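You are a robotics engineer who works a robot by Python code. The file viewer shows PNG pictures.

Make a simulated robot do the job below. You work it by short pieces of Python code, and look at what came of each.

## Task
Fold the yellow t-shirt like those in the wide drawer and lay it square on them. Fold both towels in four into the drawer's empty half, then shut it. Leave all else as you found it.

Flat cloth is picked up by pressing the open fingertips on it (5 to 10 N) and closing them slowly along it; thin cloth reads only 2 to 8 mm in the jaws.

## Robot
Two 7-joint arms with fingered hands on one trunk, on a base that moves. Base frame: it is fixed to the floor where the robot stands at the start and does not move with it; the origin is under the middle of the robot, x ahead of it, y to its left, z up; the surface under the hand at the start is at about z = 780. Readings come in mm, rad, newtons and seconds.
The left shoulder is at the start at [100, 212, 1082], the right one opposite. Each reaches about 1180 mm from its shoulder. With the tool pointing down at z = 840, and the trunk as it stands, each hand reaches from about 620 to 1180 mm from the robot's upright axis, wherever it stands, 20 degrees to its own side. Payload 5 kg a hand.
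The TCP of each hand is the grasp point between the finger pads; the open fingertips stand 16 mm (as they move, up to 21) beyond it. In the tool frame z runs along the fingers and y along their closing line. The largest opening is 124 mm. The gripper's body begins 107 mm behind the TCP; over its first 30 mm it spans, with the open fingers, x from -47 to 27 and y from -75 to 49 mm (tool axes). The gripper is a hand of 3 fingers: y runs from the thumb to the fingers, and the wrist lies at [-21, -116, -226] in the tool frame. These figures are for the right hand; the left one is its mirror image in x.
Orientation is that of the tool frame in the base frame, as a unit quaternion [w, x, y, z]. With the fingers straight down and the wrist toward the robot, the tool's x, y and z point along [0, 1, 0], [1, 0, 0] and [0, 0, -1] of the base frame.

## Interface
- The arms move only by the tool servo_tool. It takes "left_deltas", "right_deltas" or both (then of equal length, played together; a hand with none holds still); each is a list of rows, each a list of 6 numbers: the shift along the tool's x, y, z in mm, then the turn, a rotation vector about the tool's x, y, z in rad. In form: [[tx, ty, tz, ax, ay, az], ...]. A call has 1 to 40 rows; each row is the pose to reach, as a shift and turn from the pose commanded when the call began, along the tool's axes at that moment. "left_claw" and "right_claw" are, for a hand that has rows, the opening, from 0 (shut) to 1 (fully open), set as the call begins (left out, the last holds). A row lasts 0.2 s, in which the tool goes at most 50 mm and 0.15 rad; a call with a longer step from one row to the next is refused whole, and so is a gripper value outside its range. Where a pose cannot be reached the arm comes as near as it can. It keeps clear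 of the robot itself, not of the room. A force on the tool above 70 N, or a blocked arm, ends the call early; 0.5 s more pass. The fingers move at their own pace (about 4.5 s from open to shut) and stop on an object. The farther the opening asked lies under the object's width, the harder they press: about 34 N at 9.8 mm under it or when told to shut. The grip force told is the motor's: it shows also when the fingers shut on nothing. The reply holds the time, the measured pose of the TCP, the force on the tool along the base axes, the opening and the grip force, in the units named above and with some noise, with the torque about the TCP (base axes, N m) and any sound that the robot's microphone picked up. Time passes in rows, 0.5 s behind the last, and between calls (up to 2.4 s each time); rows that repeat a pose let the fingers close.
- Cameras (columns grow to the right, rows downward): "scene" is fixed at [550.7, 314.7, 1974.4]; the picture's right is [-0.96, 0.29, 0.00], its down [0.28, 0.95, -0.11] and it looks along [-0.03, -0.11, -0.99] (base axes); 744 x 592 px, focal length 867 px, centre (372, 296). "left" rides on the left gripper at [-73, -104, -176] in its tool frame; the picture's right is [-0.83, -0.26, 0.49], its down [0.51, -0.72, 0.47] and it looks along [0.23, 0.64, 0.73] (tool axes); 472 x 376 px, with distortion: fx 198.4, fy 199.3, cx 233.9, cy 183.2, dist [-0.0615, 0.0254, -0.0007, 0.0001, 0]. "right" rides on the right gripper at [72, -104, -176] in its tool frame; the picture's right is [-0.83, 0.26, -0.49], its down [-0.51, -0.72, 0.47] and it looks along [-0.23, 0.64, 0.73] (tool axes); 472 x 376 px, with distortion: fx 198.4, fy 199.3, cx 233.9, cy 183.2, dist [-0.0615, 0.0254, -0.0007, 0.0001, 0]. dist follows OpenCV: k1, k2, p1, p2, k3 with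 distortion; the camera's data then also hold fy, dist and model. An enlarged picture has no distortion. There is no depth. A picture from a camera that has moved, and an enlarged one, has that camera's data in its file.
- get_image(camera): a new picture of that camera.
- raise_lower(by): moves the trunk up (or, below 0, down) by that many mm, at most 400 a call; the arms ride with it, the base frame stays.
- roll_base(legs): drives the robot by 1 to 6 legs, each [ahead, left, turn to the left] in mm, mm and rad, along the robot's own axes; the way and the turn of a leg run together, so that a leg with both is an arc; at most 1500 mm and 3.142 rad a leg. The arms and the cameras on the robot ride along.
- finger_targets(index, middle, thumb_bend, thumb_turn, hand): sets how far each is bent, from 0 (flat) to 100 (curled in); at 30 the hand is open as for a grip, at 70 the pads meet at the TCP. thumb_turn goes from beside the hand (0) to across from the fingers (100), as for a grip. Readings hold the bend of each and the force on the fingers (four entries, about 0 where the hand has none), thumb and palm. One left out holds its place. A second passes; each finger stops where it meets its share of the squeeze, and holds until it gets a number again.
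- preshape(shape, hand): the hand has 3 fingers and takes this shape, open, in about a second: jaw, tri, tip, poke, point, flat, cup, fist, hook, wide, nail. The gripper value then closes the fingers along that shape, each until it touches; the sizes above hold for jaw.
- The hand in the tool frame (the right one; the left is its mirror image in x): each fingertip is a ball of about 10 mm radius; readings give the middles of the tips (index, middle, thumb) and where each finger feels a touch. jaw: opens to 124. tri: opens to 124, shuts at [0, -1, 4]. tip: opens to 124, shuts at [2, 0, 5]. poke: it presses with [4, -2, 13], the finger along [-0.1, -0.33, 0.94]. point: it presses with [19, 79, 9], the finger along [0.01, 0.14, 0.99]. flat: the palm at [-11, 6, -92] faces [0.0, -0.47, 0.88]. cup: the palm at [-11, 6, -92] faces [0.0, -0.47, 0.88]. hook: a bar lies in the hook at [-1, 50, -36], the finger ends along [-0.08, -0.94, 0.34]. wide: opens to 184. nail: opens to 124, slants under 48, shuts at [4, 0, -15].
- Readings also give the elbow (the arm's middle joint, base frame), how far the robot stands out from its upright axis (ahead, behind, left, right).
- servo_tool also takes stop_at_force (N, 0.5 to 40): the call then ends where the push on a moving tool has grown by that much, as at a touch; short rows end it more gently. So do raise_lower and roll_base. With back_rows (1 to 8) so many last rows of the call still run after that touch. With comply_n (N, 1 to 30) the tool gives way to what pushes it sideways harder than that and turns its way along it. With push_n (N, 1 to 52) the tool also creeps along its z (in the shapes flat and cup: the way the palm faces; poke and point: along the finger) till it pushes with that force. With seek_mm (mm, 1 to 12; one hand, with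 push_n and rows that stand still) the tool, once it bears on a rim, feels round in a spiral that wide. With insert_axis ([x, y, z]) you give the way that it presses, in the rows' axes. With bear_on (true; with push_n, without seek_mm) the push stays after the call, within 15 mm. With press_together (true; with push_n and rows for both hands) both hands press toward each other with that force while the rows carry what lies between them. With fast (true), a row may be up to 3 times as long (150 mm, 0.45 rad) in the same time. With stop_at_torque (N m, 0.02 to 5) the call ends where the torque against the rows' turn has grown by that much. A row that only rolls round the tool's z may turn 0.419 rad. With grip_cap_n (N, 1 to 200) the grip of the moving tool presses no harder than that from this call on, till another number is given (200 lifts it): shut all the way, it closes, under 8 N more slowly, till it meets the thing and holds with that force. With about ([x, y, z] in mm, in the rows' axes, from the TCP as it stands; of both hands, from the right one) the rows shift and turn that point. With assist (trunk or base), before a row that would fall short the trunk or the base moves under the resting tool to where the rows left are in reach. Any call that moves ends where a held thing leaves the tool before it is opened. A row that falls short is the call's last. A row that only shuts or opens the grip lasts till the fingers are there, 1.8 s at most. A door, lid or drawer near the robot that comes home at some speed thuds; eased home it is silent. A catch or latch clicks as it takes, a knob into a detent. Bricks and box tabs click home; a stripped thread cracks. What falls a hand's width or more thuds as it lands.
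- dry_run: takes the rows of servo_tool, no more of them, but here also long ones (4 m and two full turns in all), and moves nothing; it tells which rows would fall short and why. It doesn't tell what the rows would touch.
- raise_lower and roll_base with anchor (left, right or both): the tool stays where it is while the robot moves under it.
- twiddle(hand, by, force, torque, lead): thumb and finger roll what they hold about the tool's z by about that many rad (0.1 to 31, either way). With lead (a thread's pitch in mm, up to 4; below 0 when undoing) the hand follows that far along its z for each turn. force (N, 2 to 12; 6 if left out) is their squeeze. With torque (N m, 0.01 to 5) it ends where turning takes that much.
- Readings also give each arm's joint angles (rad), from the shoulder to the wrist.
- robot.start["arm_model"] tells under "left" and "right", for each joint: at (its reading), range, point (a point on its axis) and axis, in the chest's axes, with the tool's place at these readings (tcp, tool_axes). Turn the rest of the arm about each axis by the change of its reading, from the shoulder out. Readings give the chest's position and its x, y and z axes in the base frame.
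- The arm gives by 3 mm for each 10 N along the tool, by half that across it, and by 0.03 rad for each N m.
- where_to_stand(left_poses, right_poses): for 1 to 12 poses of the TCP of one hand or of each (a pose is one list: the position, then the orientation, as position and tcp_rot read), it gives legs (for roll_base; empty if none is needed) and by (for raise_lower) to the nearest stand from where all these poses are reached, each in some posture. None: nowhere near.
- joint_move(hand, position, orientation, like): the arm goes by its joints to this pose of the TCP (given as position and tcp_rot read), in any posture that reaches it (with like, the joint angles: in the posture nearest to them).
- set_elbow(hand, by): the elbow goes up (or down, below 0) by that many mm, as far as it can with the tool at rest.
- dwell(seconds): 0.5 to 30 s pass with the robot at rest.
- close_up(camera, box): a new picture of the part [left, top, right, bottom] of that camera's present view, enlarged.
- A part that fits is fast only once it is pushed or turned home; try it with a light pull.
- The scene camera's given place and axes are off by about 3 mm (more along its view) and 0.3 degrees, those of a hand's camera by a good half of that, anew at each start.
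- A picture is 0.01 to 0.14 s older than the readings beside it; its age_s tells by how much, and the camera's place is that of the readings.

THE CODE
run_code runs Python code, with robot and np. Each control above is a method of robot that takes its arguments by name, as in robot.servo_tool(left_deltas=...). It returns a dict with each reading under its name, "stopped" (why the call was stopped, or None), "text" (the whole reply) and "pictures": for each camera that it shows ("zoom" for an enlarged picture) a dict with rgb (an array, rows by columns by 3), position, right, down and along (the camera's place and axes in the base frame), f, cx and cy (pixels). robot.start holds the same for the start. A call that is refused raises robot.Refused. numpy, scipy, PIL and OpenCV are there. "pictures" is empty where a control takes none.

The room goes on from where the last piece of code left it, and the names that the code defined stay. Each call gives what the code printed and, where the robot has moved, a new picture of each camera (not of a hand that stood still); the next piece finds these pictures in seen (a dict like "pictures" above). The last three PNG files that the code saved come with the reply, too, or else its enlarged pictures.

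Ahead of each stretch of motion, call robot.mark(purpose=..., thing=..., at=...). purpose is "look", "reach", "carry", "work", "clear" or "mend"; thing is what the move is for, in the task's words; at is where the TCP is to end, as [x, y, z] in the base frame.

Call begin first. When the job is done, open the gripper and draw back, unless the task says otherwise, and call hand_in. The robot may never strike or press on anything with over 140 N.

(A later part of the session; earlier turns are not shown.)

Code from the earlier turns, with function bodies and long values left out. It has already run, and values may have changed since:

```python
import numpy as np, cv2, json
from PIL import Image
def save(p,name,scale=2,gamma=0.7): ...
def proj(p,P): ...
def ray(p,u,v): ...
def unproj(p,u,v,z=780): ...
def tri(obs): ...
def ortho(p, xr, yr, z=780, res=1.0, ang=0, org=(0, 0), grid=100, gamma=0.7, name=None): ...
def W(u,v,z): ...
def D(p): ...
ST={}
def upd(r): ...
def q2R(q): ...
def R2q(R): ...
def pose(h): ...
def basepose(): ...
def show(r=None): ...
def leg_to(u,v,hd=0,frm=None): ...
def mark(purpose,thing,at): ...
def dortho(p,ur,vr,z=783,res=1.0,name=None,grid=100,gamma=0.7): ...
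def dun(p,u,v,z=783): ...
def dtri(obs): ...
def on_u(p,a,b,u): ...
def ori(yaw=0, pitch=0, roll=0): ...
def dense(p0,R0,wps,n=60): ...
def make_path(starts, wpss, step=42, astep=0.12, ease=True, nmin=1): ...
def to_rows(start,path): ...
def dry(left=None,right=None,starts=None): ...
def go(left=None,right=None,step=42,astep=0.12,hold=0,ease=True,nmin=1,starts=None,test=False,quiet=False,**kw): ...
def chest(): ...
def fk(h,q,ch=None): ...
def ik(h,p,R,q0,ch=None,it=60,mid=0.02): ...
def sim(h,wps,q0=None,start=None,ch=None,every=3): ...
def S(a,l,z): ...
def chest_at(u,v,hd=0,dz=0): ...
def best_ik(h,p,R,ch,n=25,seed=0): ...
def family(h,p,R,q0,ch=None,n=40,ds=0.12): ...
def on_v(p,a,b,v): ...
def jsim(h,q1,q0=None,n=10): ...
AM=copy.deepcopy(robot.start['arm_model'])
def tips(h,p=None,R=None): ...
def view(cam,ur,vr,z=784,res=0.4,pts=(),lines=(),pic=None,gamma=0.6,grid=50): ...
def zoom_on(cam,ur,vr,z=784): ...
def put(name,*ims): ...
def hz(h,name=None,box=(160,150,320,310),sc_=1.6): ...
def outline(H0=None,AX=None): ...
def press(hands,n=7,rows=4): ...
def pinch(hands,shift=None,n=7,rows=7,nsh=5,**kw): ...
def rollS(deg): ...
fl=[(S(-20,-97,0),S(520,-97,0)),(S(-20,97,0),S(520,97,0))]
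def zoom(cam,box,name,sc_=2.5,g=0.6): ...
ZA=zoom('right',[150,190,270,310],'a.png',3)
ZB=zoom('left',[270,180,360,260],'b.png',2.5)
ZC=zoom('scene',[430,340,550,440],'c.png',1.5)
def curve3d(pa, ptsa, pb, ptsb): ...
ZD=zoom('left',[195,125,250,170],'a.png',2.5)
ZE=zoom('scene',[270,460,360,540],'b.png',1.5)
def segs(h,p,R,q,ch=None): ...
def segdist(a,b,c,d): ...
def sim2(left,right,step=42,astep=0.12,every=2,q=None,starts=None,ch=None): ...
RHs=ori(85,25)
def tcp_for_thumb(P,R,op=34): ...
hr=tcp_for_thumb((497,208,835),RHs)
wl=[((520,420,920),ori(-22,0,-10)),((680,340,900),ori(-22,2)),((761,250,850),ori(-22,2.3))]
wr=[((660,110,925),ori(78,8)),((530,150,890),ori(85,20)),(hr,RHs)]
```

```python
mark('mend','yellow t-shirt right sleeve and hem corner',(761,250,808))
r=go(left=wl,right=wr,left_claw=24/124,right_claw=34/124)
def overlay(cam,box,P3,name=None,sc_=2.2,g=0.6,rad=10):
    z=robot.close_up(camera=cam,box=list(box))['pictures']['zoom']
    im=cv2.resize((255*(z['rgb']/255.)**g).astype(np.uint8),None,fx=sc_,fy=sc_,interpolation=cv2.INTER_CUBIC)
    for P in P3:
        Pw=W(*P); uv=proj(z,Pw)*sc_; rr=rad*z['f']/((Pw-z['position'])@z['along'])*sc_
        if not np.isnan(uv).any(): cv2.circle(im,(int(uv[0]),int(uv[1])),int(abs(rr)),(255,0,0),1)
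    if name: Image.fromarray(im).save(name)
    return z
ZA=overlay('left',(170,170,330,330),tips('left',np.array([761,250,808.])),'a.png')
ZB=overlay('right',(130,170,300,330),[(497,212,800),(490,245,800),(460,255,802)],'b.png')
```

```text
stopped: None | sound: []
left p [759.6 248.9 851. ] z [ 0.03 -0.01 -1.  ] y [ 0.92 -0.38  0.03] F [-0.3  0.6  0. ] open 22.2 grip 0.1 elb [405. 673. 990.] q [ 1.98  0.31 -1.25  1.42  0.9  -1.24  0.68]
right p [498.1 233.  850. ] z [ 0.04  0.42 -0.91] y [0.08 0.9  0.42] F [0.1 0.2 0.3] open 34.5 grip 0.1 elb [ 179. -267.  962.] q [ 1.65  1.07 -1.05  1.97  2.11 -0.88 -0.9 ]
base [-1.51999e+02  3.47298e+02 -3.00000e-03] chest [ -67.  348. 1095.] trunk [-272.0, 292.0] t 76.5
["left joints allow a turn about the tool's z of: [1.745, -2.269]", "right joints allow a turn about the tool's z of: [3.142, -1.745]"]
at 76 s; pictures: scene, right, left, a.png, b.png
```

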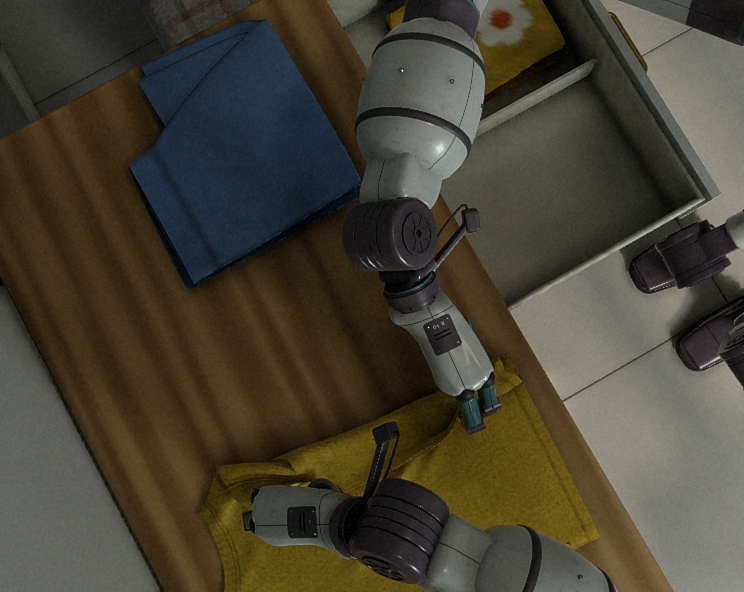

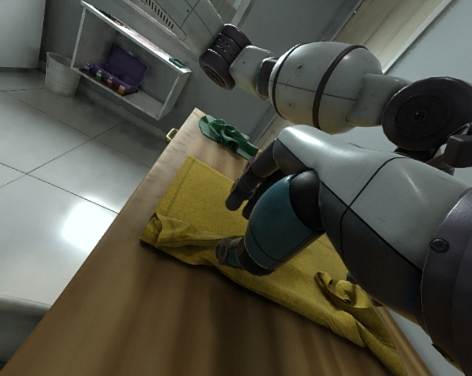

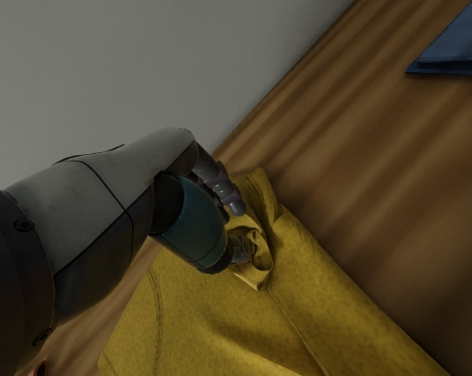

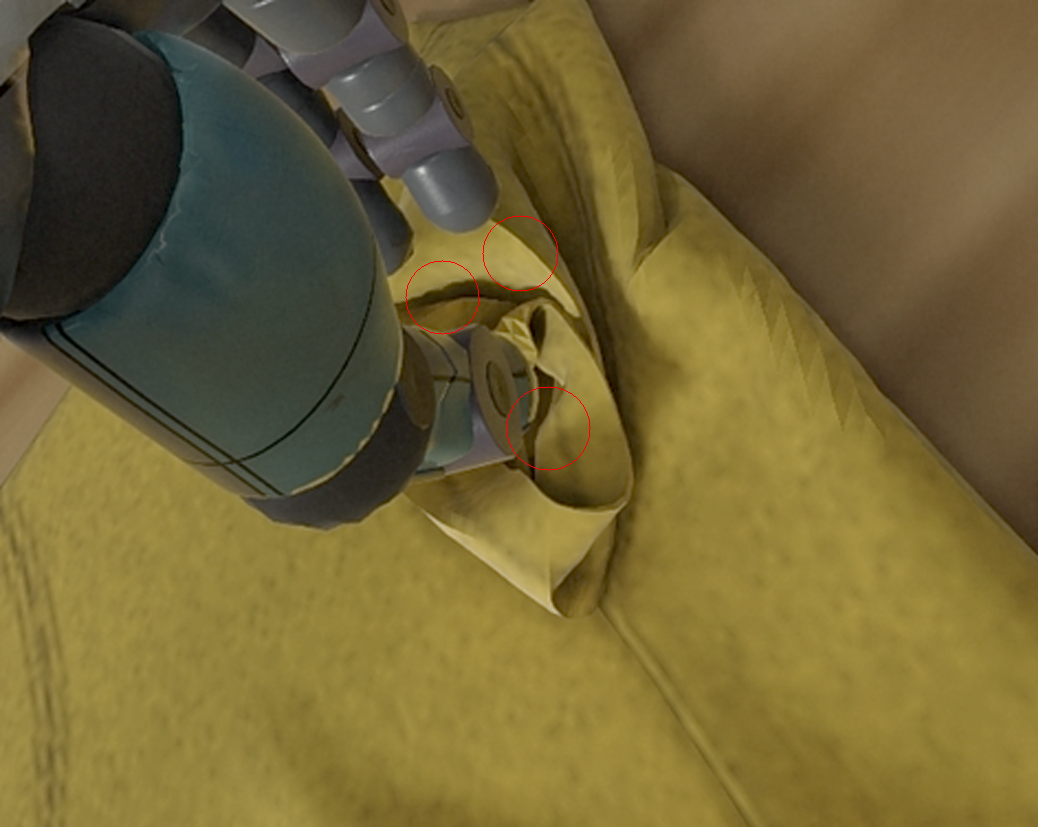

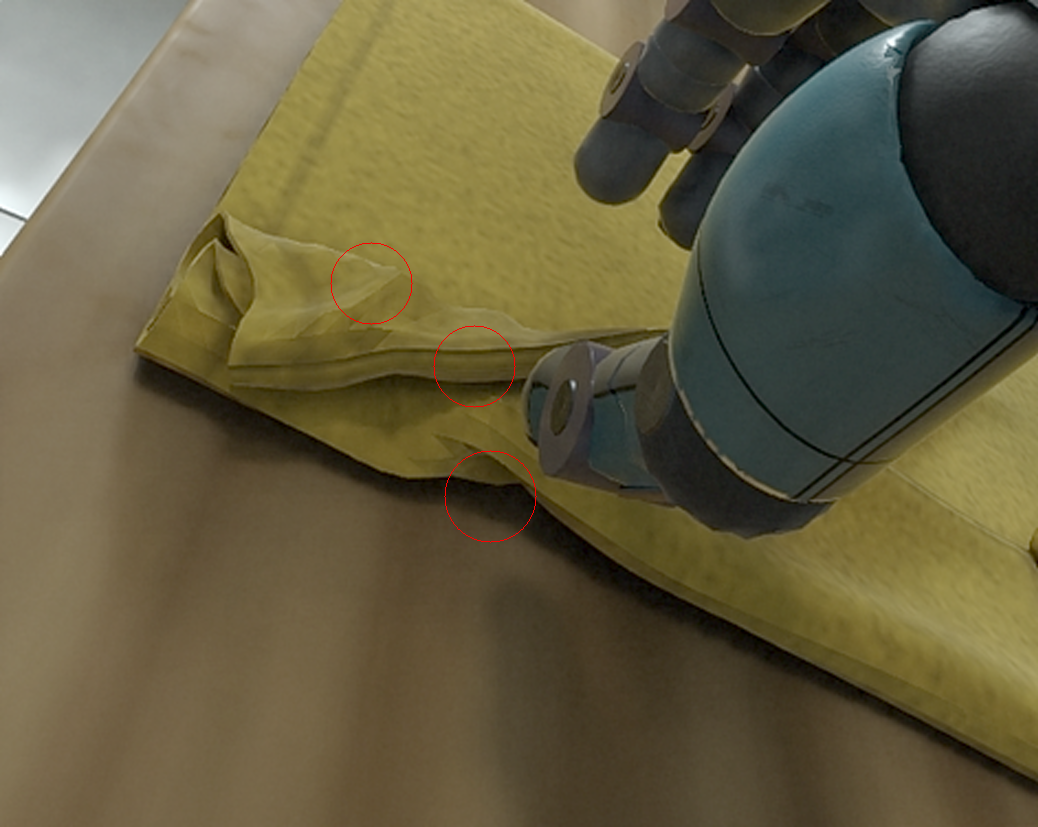

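```python
print('corner',dtri([(ZC,624/1.5,148/1.5),(ZB,230/2.2,375/2.2)]))
print('fold1',dtri([(ZC,732/1.5,142/1.5),(ZB,137/2.2,348/2.2)]))
print('fold2',dtri([(ZC,852/1.5,368/1.5),(ZB,222/2.2,215/2.2)]))
print(curve3d(ZC,np.array([(530,255),(430,370),(350,490),(270,650)])/1.5,ZB,np.array([(230,375),(300,378),(400,365),(460,365),(520,362),(580,345),(660,332)])/2.2))
print(curve3d(ZC,np.array([(450,265),(350,325),(250,418),(100,465)])/1.5,ZB,np.array([(137,348),(280,420),(400,472),(520,487),(600,545),(720,615),(850,680)])/2.2))
print('tip',dtri([(ZA,540/2.2,303/2.2),(ZE,322/1.5,330/1.5)]))
print('cuff low',dtri([(ZA,622/2.2,508/2.2),(ZE,755/1.5,275/1.5)]))
print('armpit',dtri([(ZA,600/2.2,608/2.2),(ZE,880/1.5,385/1.5)]))
```

```text
corner (array([435.7, 221.6, 796. ]), [array([-8.8,  1.9]), array([-3.2, -3. ])])
fold1 (array([418.3, 229.8, 783.5]), [array([-5.4,  1.9]), array([-2.1, -1.7])])
fold2 (array([421.5, 268.3, 791.5]), [array([-6.5,  2.4]), array([-2.2, -1.8])])
[(array([454., 229., 795.]), np.float64(0.2)), (array([478., 236., 804.]), np.float64(0.2)), (array([497., 246., 805.]), np.float64(0.2)), (array([520., 260., 809.]), np.float64(0.2))]
[(array([464., 225., 783.]), np.float64(0.3)), (array([482., 225., 781.]), np.float64(0.1)), (array([503., 230., 781.]), np.float64(0.3)), (array([527., 225., 785.]), np.float64(0.1))]
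tip (array([757.8, 239.1, 814.3]), [array([-0.9,  1. ]), array([-2.3, -3.2])])
cuff low (array([710.6, 257.6, 815.1]), [array([-2. ,  3.9]), array([-8. , -7.4])])
armpit (array([705.8, 277.4, 799.6]), [array([-1.1,  4.6]), array([-9.8, -5.5])])
at 76 s; pictures: none, as the robot has not moved
```

```python
pl,Rl=pose('left'); Rl=ori(-22,2.3)
wr=[(tcp_for_thumb((497,208,803),RHs),RHs),(tcp_for_thumb((496,222,797),RHs),RHs),(tcp_for_thumb((490,246,797),RHs),RHs),(tcp_for_thumb((466,254,798),RHs),RHs)]
wl=[((759,249,836),Rl),((759,249,828),Rl),((759,249,818),Rl),((759,249,809),Rl)]
r=go(left=wl,right=wr,step=10)
put('a.png',hz('left'),hz('right'))
```

```text
stopped: None | sound: []
left p [760.4 249.5 808.9] z [ 0.04 -0.02 -1.  ] y [ 0.93 -0.37  0.05] F [0.1 0.2 0.5] open 22.2 grip 0.1 elb [399. 676. 966.] q [ 1.92  0.31 -1.26  1.42  0.84 -1.19  0.7 ]
right p [469.1 277.9 812.7] z [ 0.04  0.43 -0.9 ] y [0.08 0.9  0.43] F [ 0.5 -0.1  0.4] open 34.5 grip 0.0 elb [ 183. -260.  948.] q [ 1.62  1.04 -1.13  2.05  2.01 -0.76 -0.85]
base [-1.51999e+02  3.47298e+02 -3.00000e-03] chest [ -67.  348. 1096.] trunk [-272.0, 292.0] t 79.0
["left joints allow a turn about the tool's z of: [1.745, -2.269]", "right joints allow a turn about the tool's z of: [2.967, -1.396]"]
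at 79 s; pictures: scene, right, left, a.png
```

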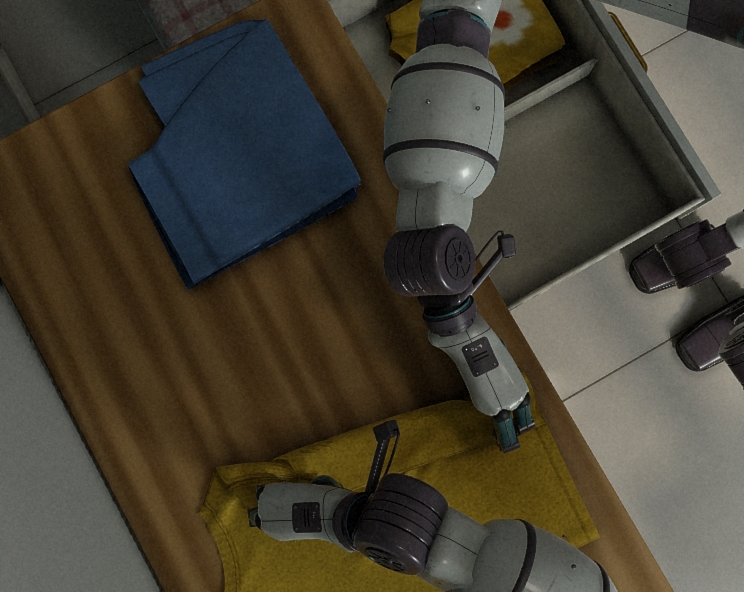

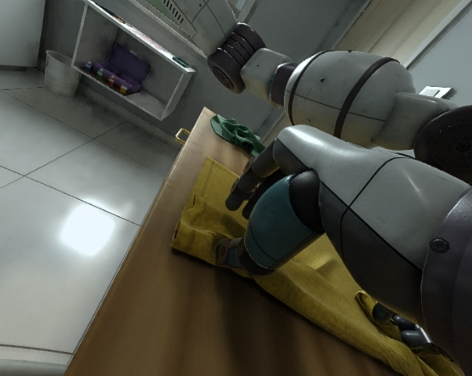

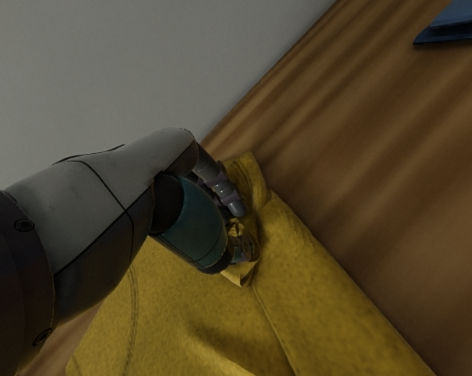

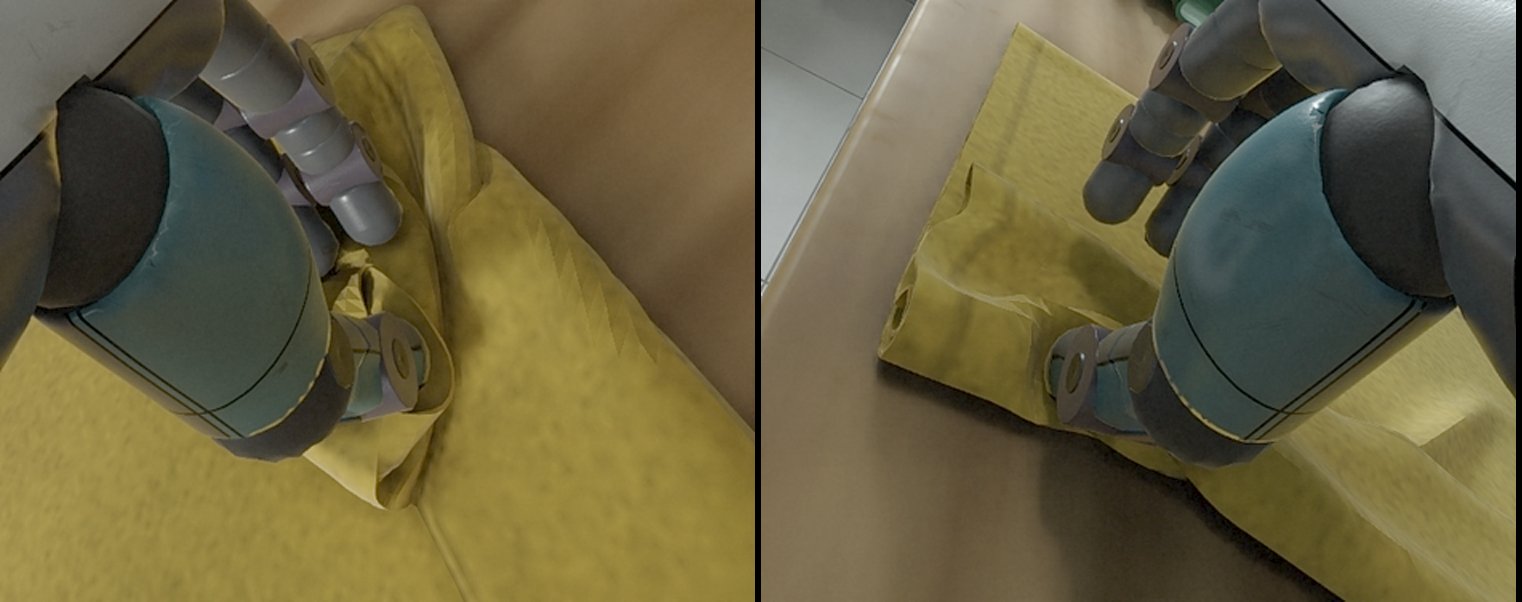

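```python
pr,Rr=pose('right')
r=go(left=[((760,249,809),Rl)],right=[(pr+[0,-5,50],ori(85,15))],left_claw=0,step=10,nmin=7,quiet=True); print(ST['left_opening'],ST['left_finger_force'])
r=go(left=[((764,256,830),ori(-28,2)),((780,295,842),ori(-60,0))],step=14,astep=0.1)
put('a.png',hz('left',box=(140,130,340,330)),view('right',(380,620),(150,420),res=0.45,lines=fl))
```

```text
0.0 34.8
stopped: None | sound: []
left p [779.7 295.1 842.5] z [ 0.    0.01 -1.  ] y [ 0.5  -0.87 -0.01] F [0.3 0.1 0.2] open 0.0 grip 32.3 elb [403. 680. 987.] q [ 1.96  0.32 -1.15  1.17  1.4  -1.17 -0.3 ]
right p [469.  273.1 863. ] z [ 0.02  0.26 -0.97] y [0.08 0.96 0.26] F [0.  0.1 0.2] open 34.5 grip 0.0 elb [ 215. -252.  989.] q [ 1.81  1.01 -1.17  2.08  1.89 -0.92 -0.59]
base [-1.51999e+02  3.47298e+02 -3.00000e-03] chest [ -67.  348. 1095.] trunk [-272.0, 292.0] t 83.5
["left joints allow a turn about the tool's z of: [0.873, -2.793]"]
at 83 s; pictures: scene, right, left, a.png
```

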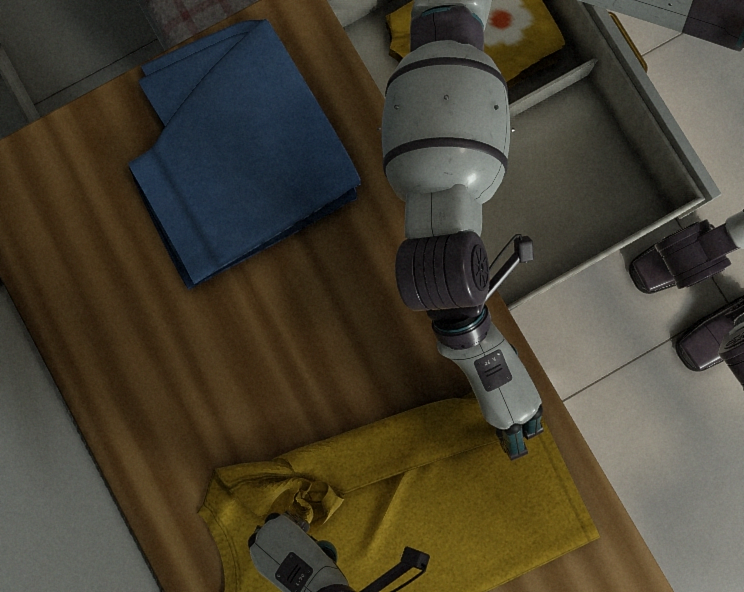

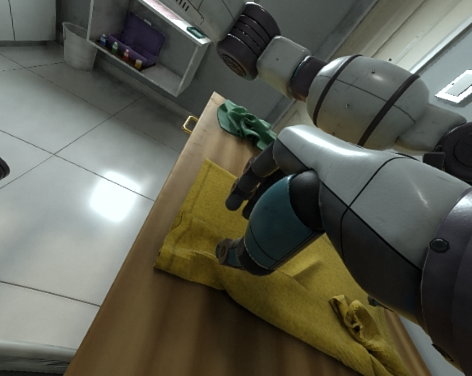

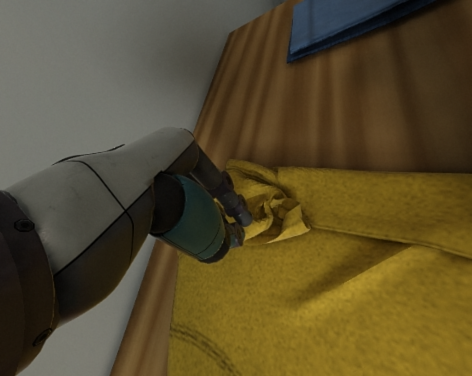

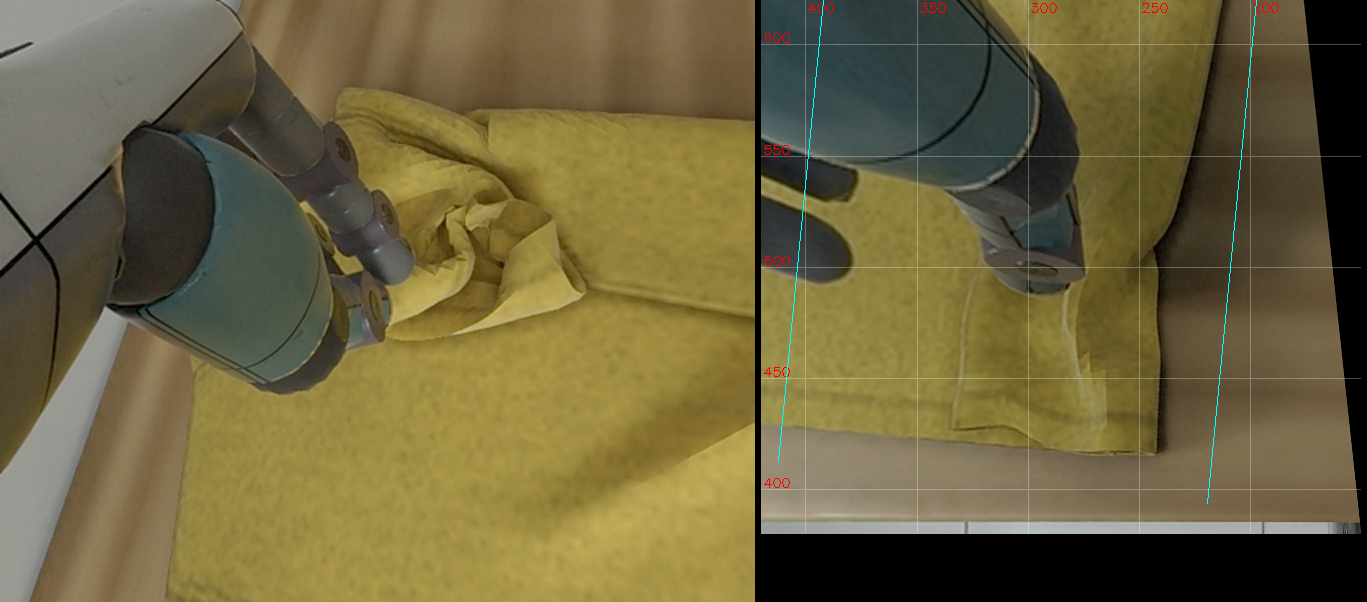

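```python
ZA=zoom('left',[205,165,325,265],'a.png',2.8)
ZB=zoom('right',[315,270,405,350],'b.png',2.5)
ZC=zoom('scene',[230,440,360,550],'c.png',1.6)
```

```text
at 83 s; pictures: a.png, b.png, c.png
```

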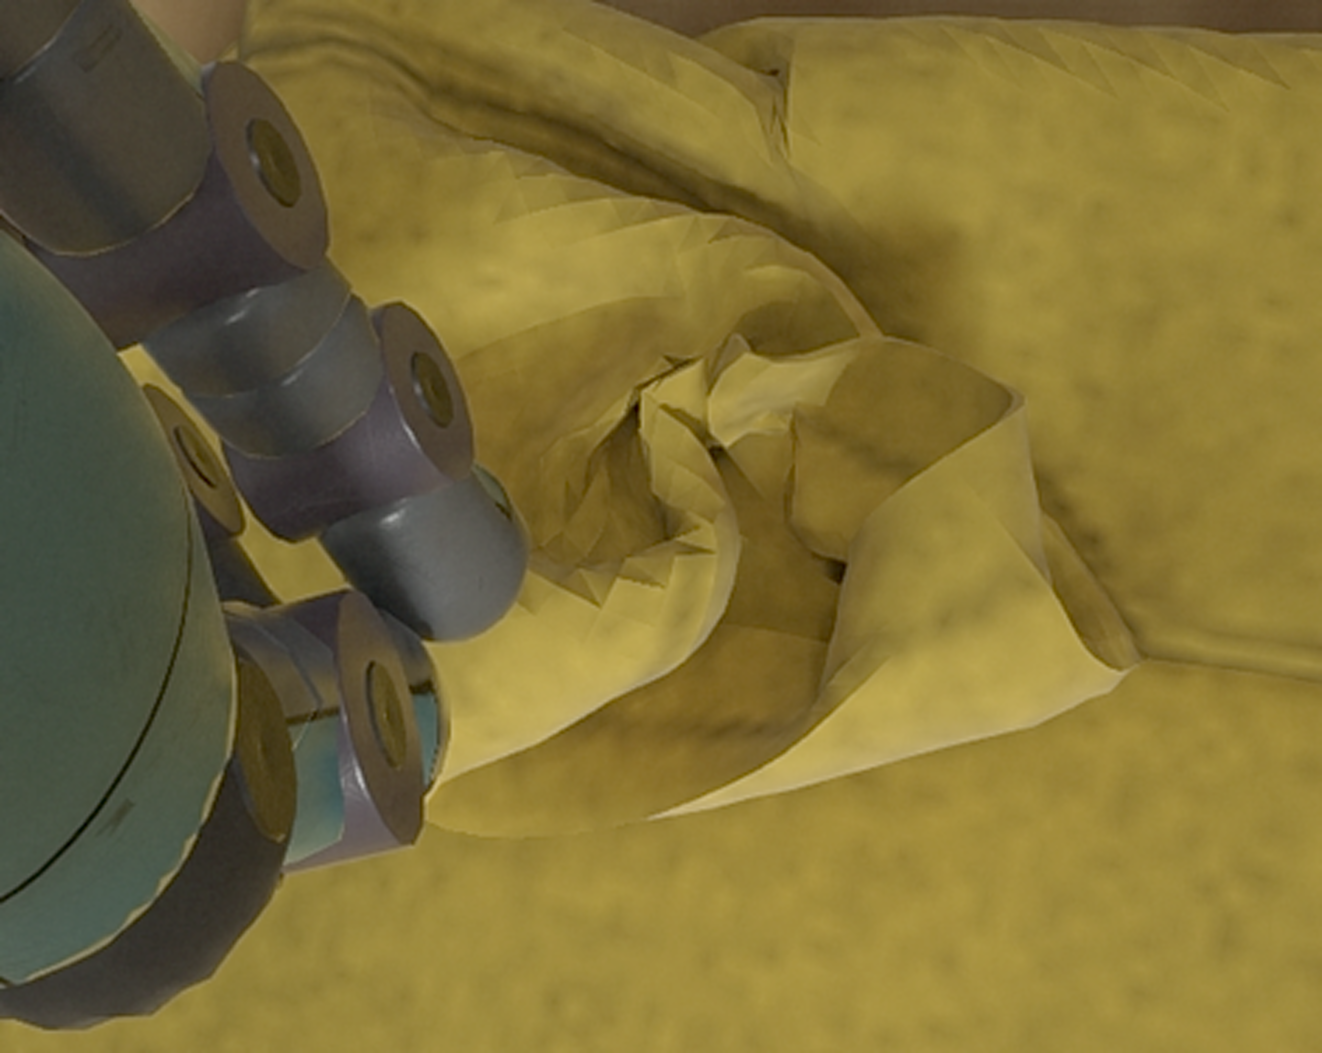

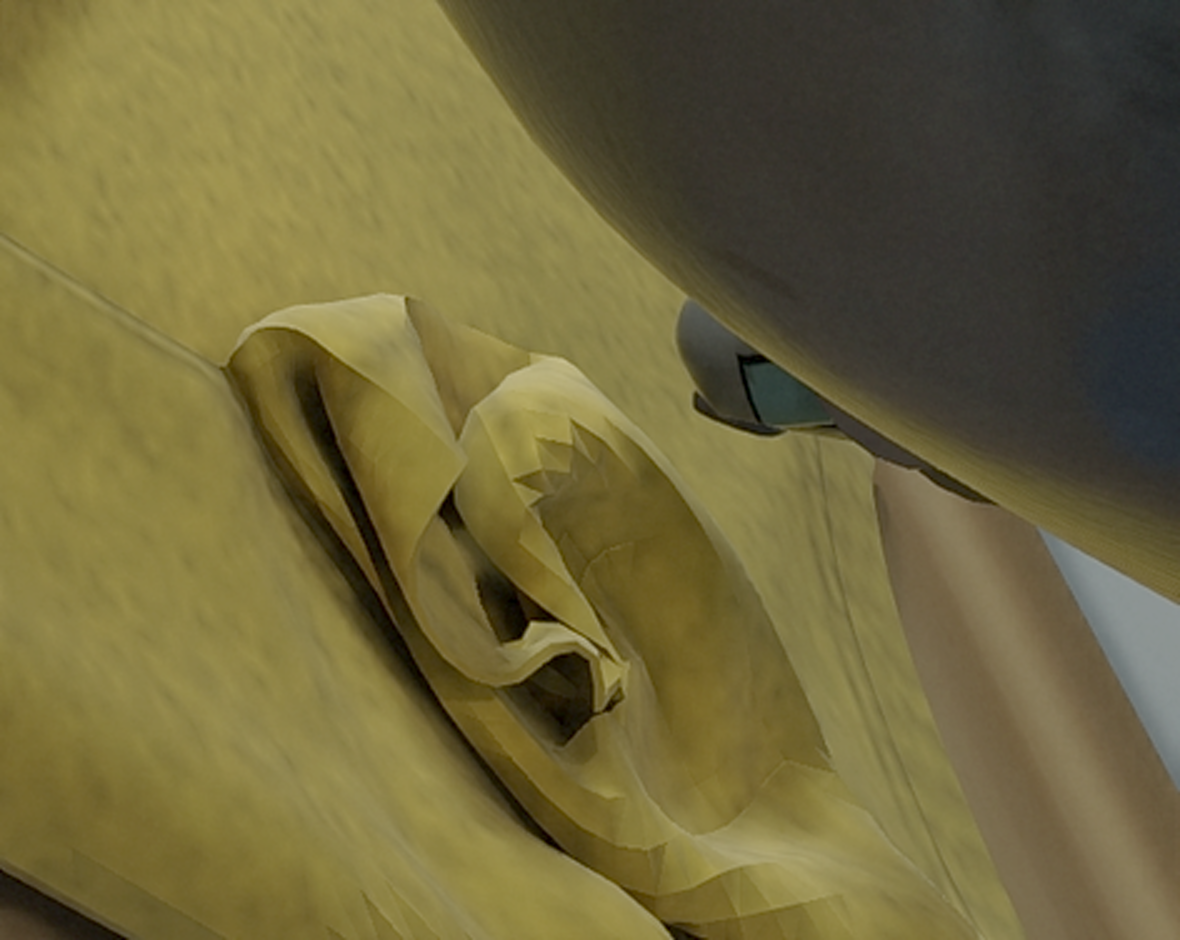

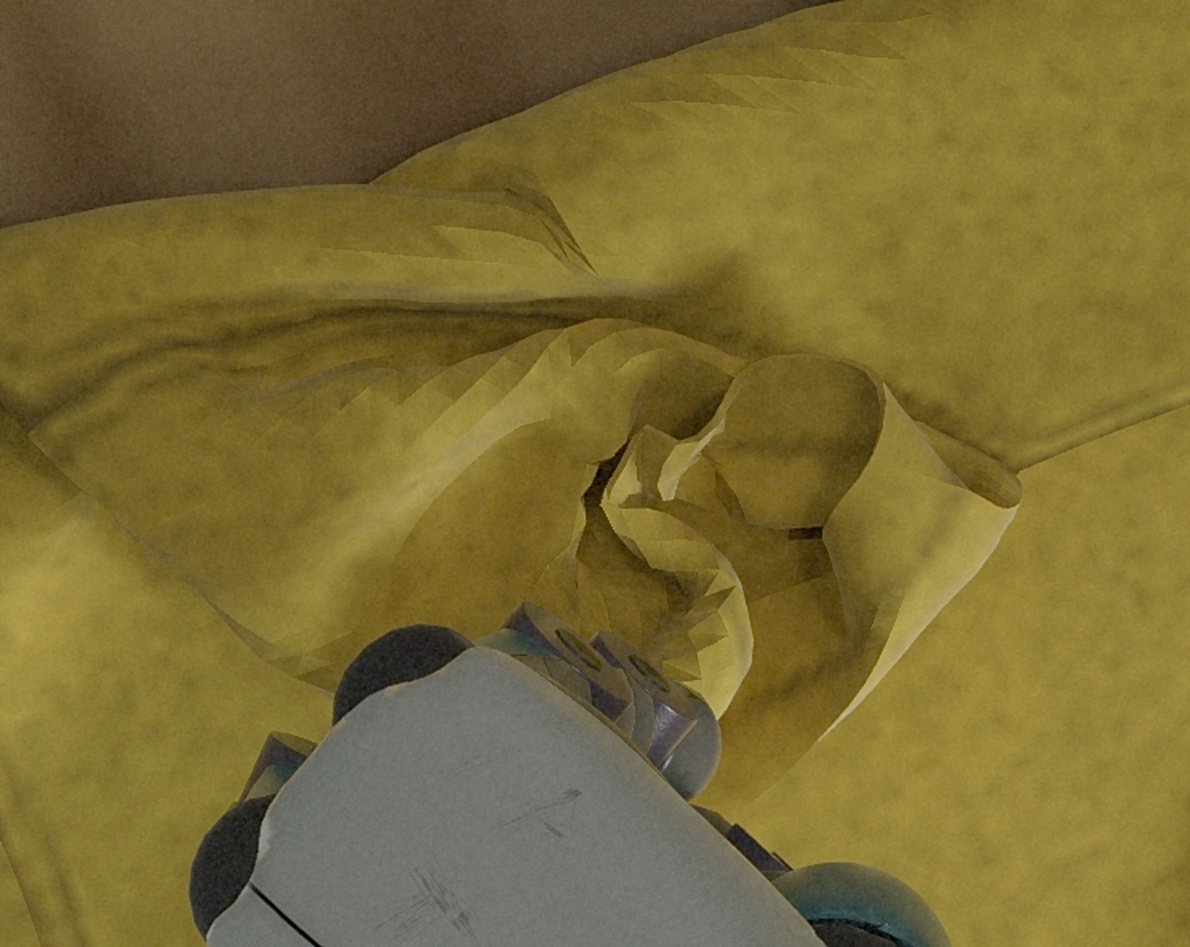

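```python
def tcp_for_fingers(h,P,R,op): return np.array(P,float)-R@np.array([3.5 if h=='left' else -3.5,op/2+10,5])
RS=ori(-100,-25)
f=lambda P:tcp_for_fingers('left',P,RS,52)
wl=[(f((760,240,850)),ori(-85,-15)),(f((748,212,822)),RS),(f((748,218,803)),RS)]
wl2=[(f((752,250,802)),RS),(f((766,305,802)),RS),(f((782,362,803)),RS),(f((790,385,825)),RS)]
sim2(wl+wl2,None,step=25); go(left=wl+wl2,test=True)
```

```text
0 gap 153  l err0 j2:0.70 elb[407 670 995] r err0 j4:0.44 elb[ 215 -251  985]
2 gap 157  l err0 j2:0.61 elb[ 420  626 1022] r err0 j4:0.44 elb[ 215 -249  978]
4 gap 131  l err0 j6:0.49 elb[ 427  575 1042] r err0 j4:0.44 elb[ 214 -247  971]
6 gap 87  l err0 j2:0.40 elb[ 426  526 1046] r err0 j4:0.44 elb[ 214 -246  965]
8 gap 92  l err0 j6:0.42 elb[ 426  545 1031] r err0 j4:0.44 elb[ 214 -244  960]
10 gap 125  l err0 j6:0.41 elb[ 425  577 1028] r err0 j4:0.44 elb[ 214 -242  954]
12 gap 156  l err0 j6:0.40 elb[ 423  603 1027] r err0 j4:0.44 elb[ 213 -241  950]
14 gap 186  l err0 j6:0.37 elb[ 423  619 1036] r err0 j4:0.44 elb[ 213 -239  945]
15 gap 192  l err0 j6:0.36 elb[ 423  621 1041] r err0 j4:0.44 elb[ 213 -239  943]
13 rows: every row is in reach
left fingertips at the last pose, as now bent (base frame): [[668.0, 579.0, 837.0], [695.0, 580.0, 836.0], [681.0, 589.0, 846.0]]
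at 83 s; pictures: scene
```

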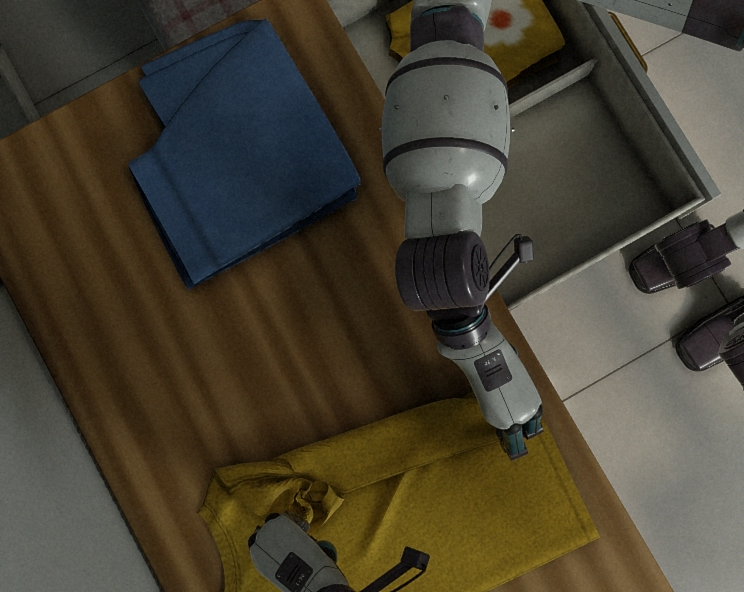

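```python
mark('mend','yellow t-shirt right sleeve',f((782,362,803)))
r=go(left=wl,left_claw=52/124,step=20,astep=0.09,nmin=11,quiet=True)
a1=hz('left',box=(160,130,360,330))
r=go(left=wl2[:2],step=12)
put('a.png',a1,hz('left',box=(160,130,360,330)))
```

```text
stopped: None | sound: []
left p [767.8 335.6 822.3] z [ 0.07  0.41 -0.91] y [-0.16 -0.89 -0.42] F [ 0.1 -0.1  0.4] open 51.0 grip 0.1 elb [ 426.  589. 1038.] q [ 2.09  0.13 -1.31  0.84  1.51 -1.58 -1.06]
right p [468.9 272.9 863. ] z [ 0.02  0.26 -0.97] y [0.08 0.96 0.26] F [0.2 0.3 0.3] open 34.5 grip 0.0 elb [ 216. -252.  988.] q [ 1.82  1.01 -1.17  2.08  1.89 -0.93 -0.59]
base [-1.51999e+02  3.47298e+02 -3.00000e-03] chest [ -67.  348. 1094.] trunk [-272.0, 292.0] t 88.7
["left joints allow a turn about the tool's z of: [0.349, -3.491]"]
at 89 s; pictures: scene, left, a.png
```

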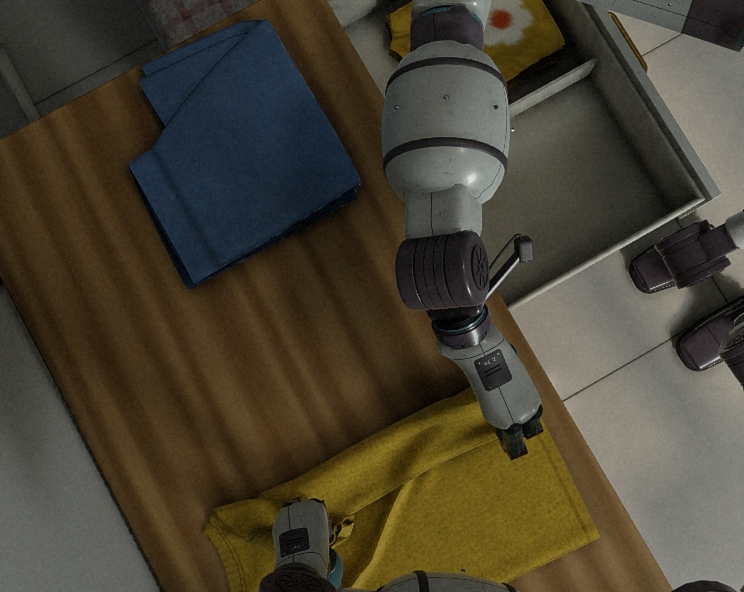

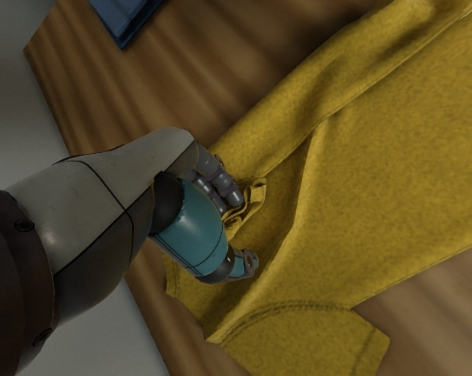

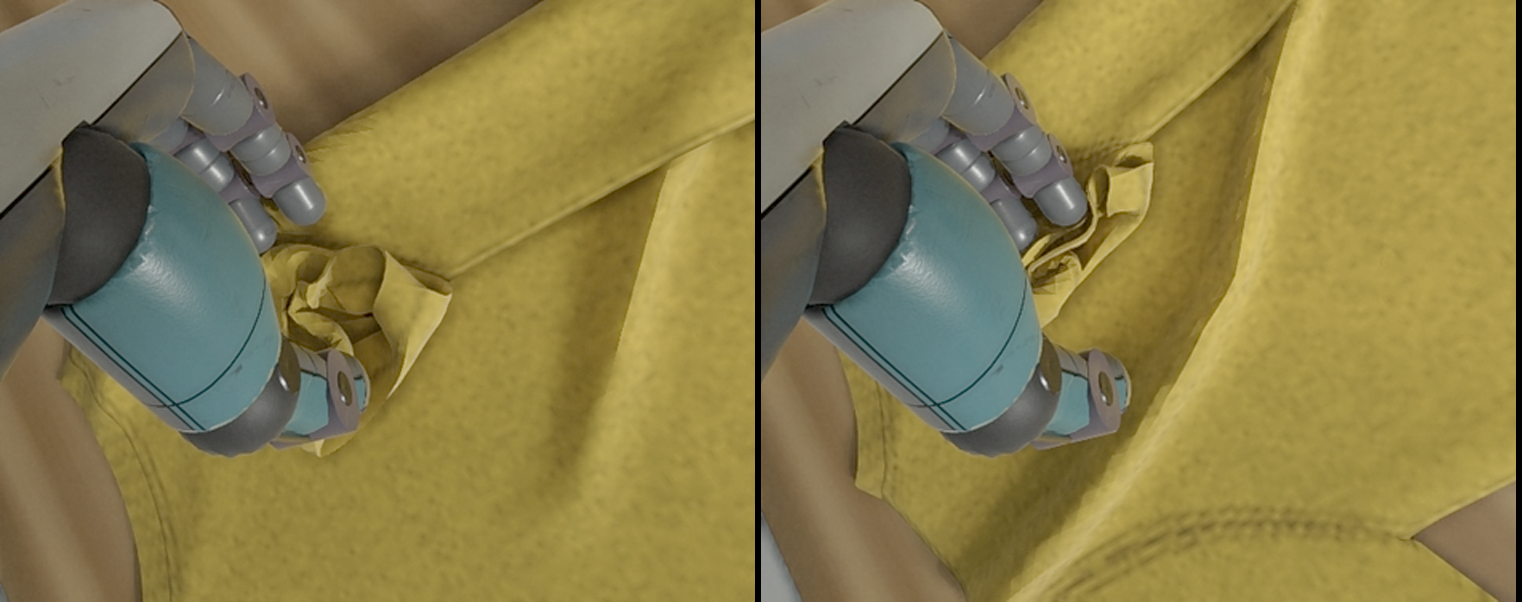

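```python
ZA=zoom('left',[195,150,315,260],'a.png',2.8)
ZB=zoom('right',[290,240,410,350],'b.png',2.5)
put('c.png',view('left',(400,980),(130,620),res=0.6,lines=fl,z=786),view('scene',(400,980),(130,620),res=0.6,lines=fl))
```

```text
at 89 s; pictures: a.png, b.png, c.png
```

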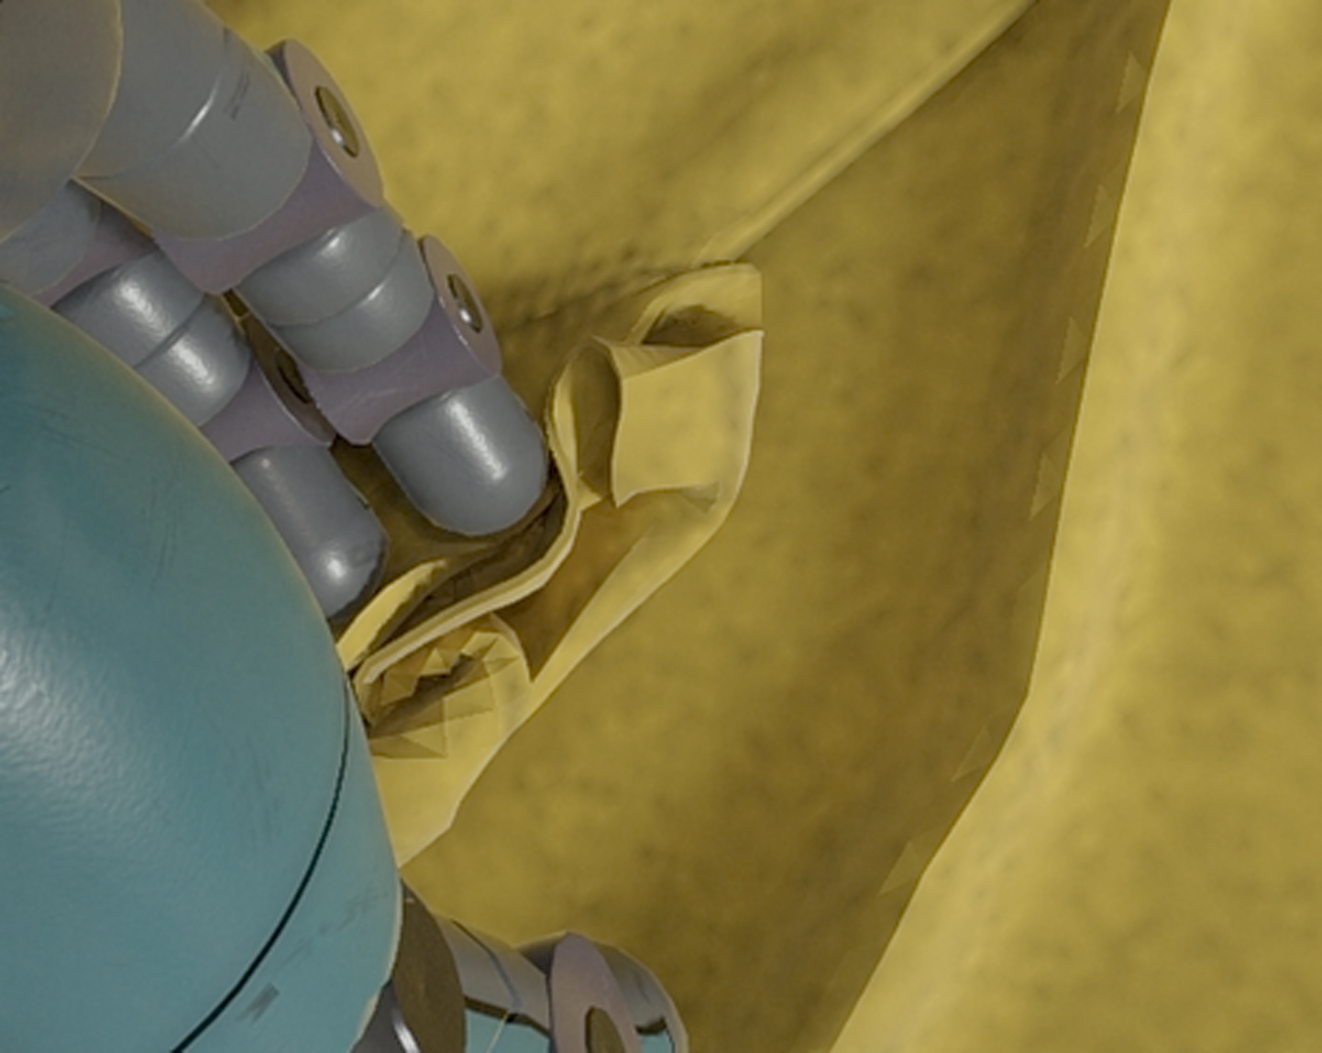

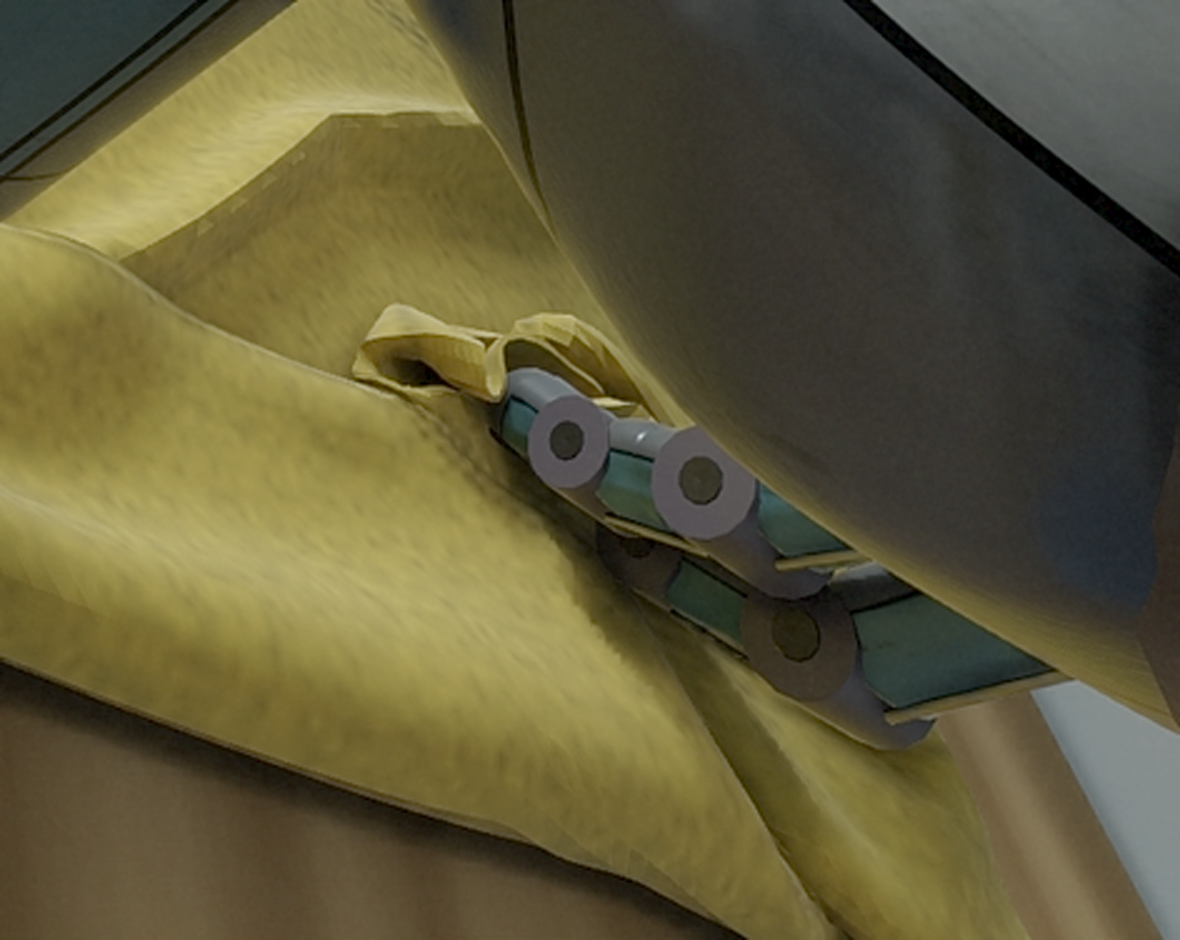

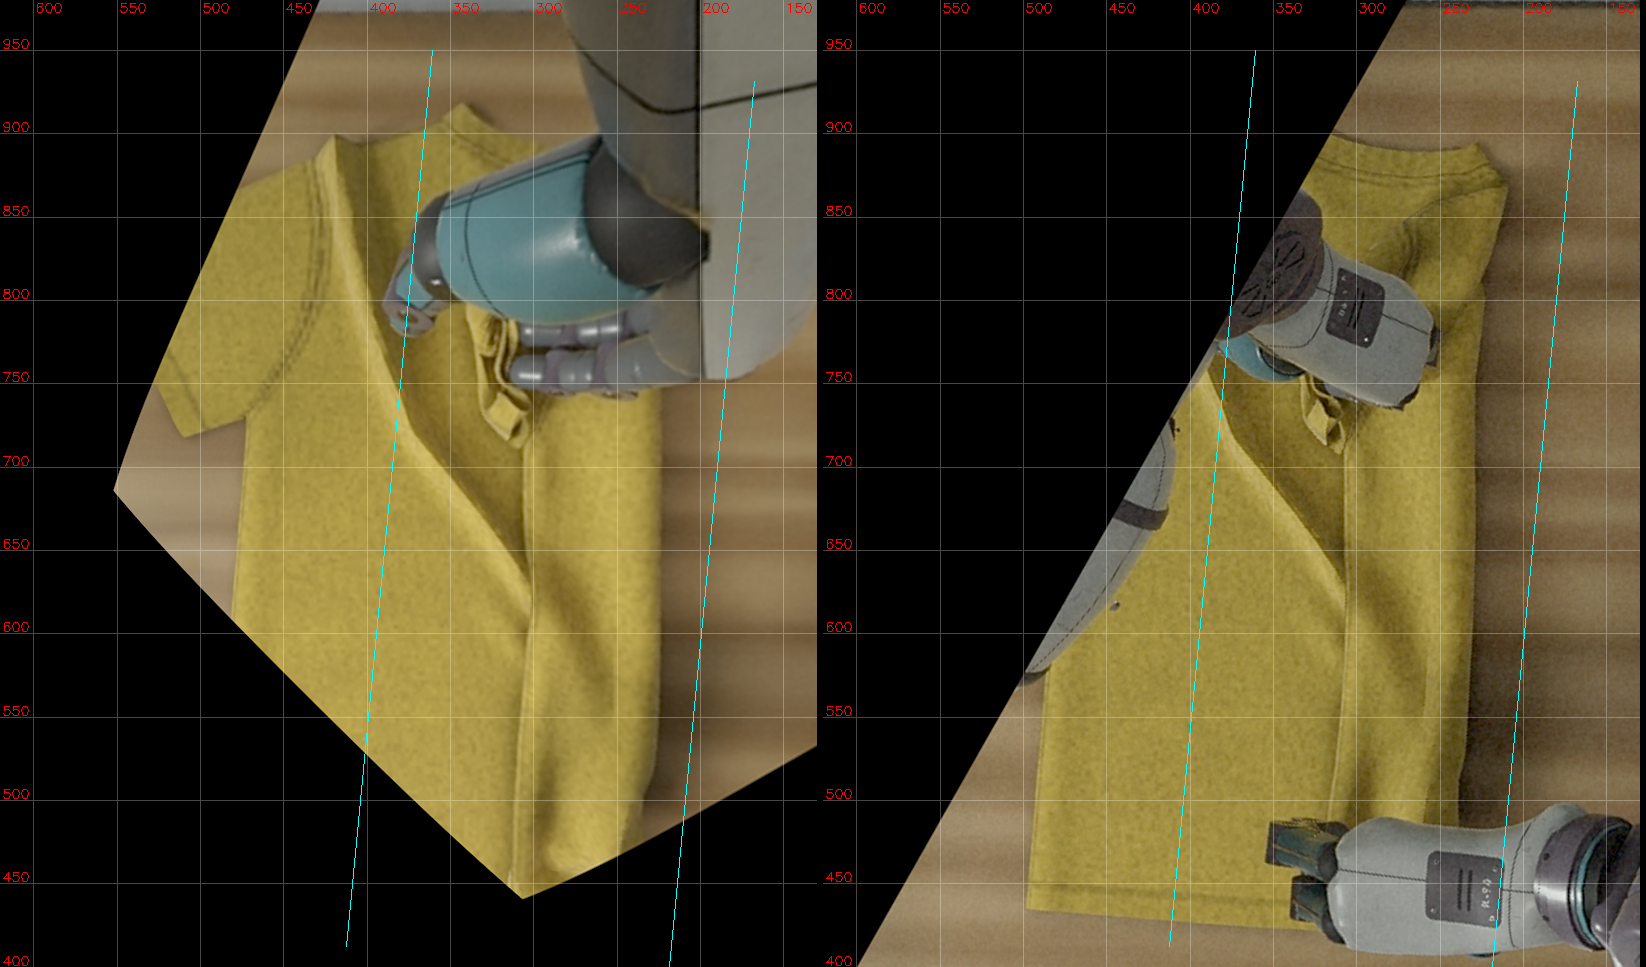

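```python
RP=ori(70,18)
wr=[((600,235,862),ori(78,18)),((690,245,835),RP),((698,250,803),RP)]
sim2(None,wr,step=30); go(right=wr,test=True)
```

```text
0 gap 139  l err0 j6:0.43 elb[ 426  589 1037] r err0 j4:0.47 elb[ 216 -250  984]
2 gap 127  l err0 j6:0.42 elb[ 426  589 1034] r err0 j4:0.60 elb[ 224 -241  972]
4 gap 74  l err0 j6:0.42 elb[ 425  588 1032] r err0 j4:0.74 elb[ 245 -221  960]
6 gap 21  l err0 j6:0.41 elb[ 425  588 1031] r err0 j4:0.88 elb[ 272 -192  948]
7 gap -2  l err0 j6:0.41 elb[ 425  587 1030] r err0 j4:0.94 elb[ 284 -177  941]
8 gap -19  l err0 j6:0.41 elb[ 425  587 1029] r err0 j4:0.98 elb[ 288 -167  928]
9 gap -21  l err0 j6:0.41 elb[ 425  587 1029] r err0 j4:0.99 elb[ 287 -162  919]
8 rows: every row is in reach
right fingertips at the last pose, as now bent (base frame): [[620.0, 429.0, 807.0], [643.0, 426.0, 808.0], [621.0, 376.0, 791.0]]
at 89 s; pictures: scene
```

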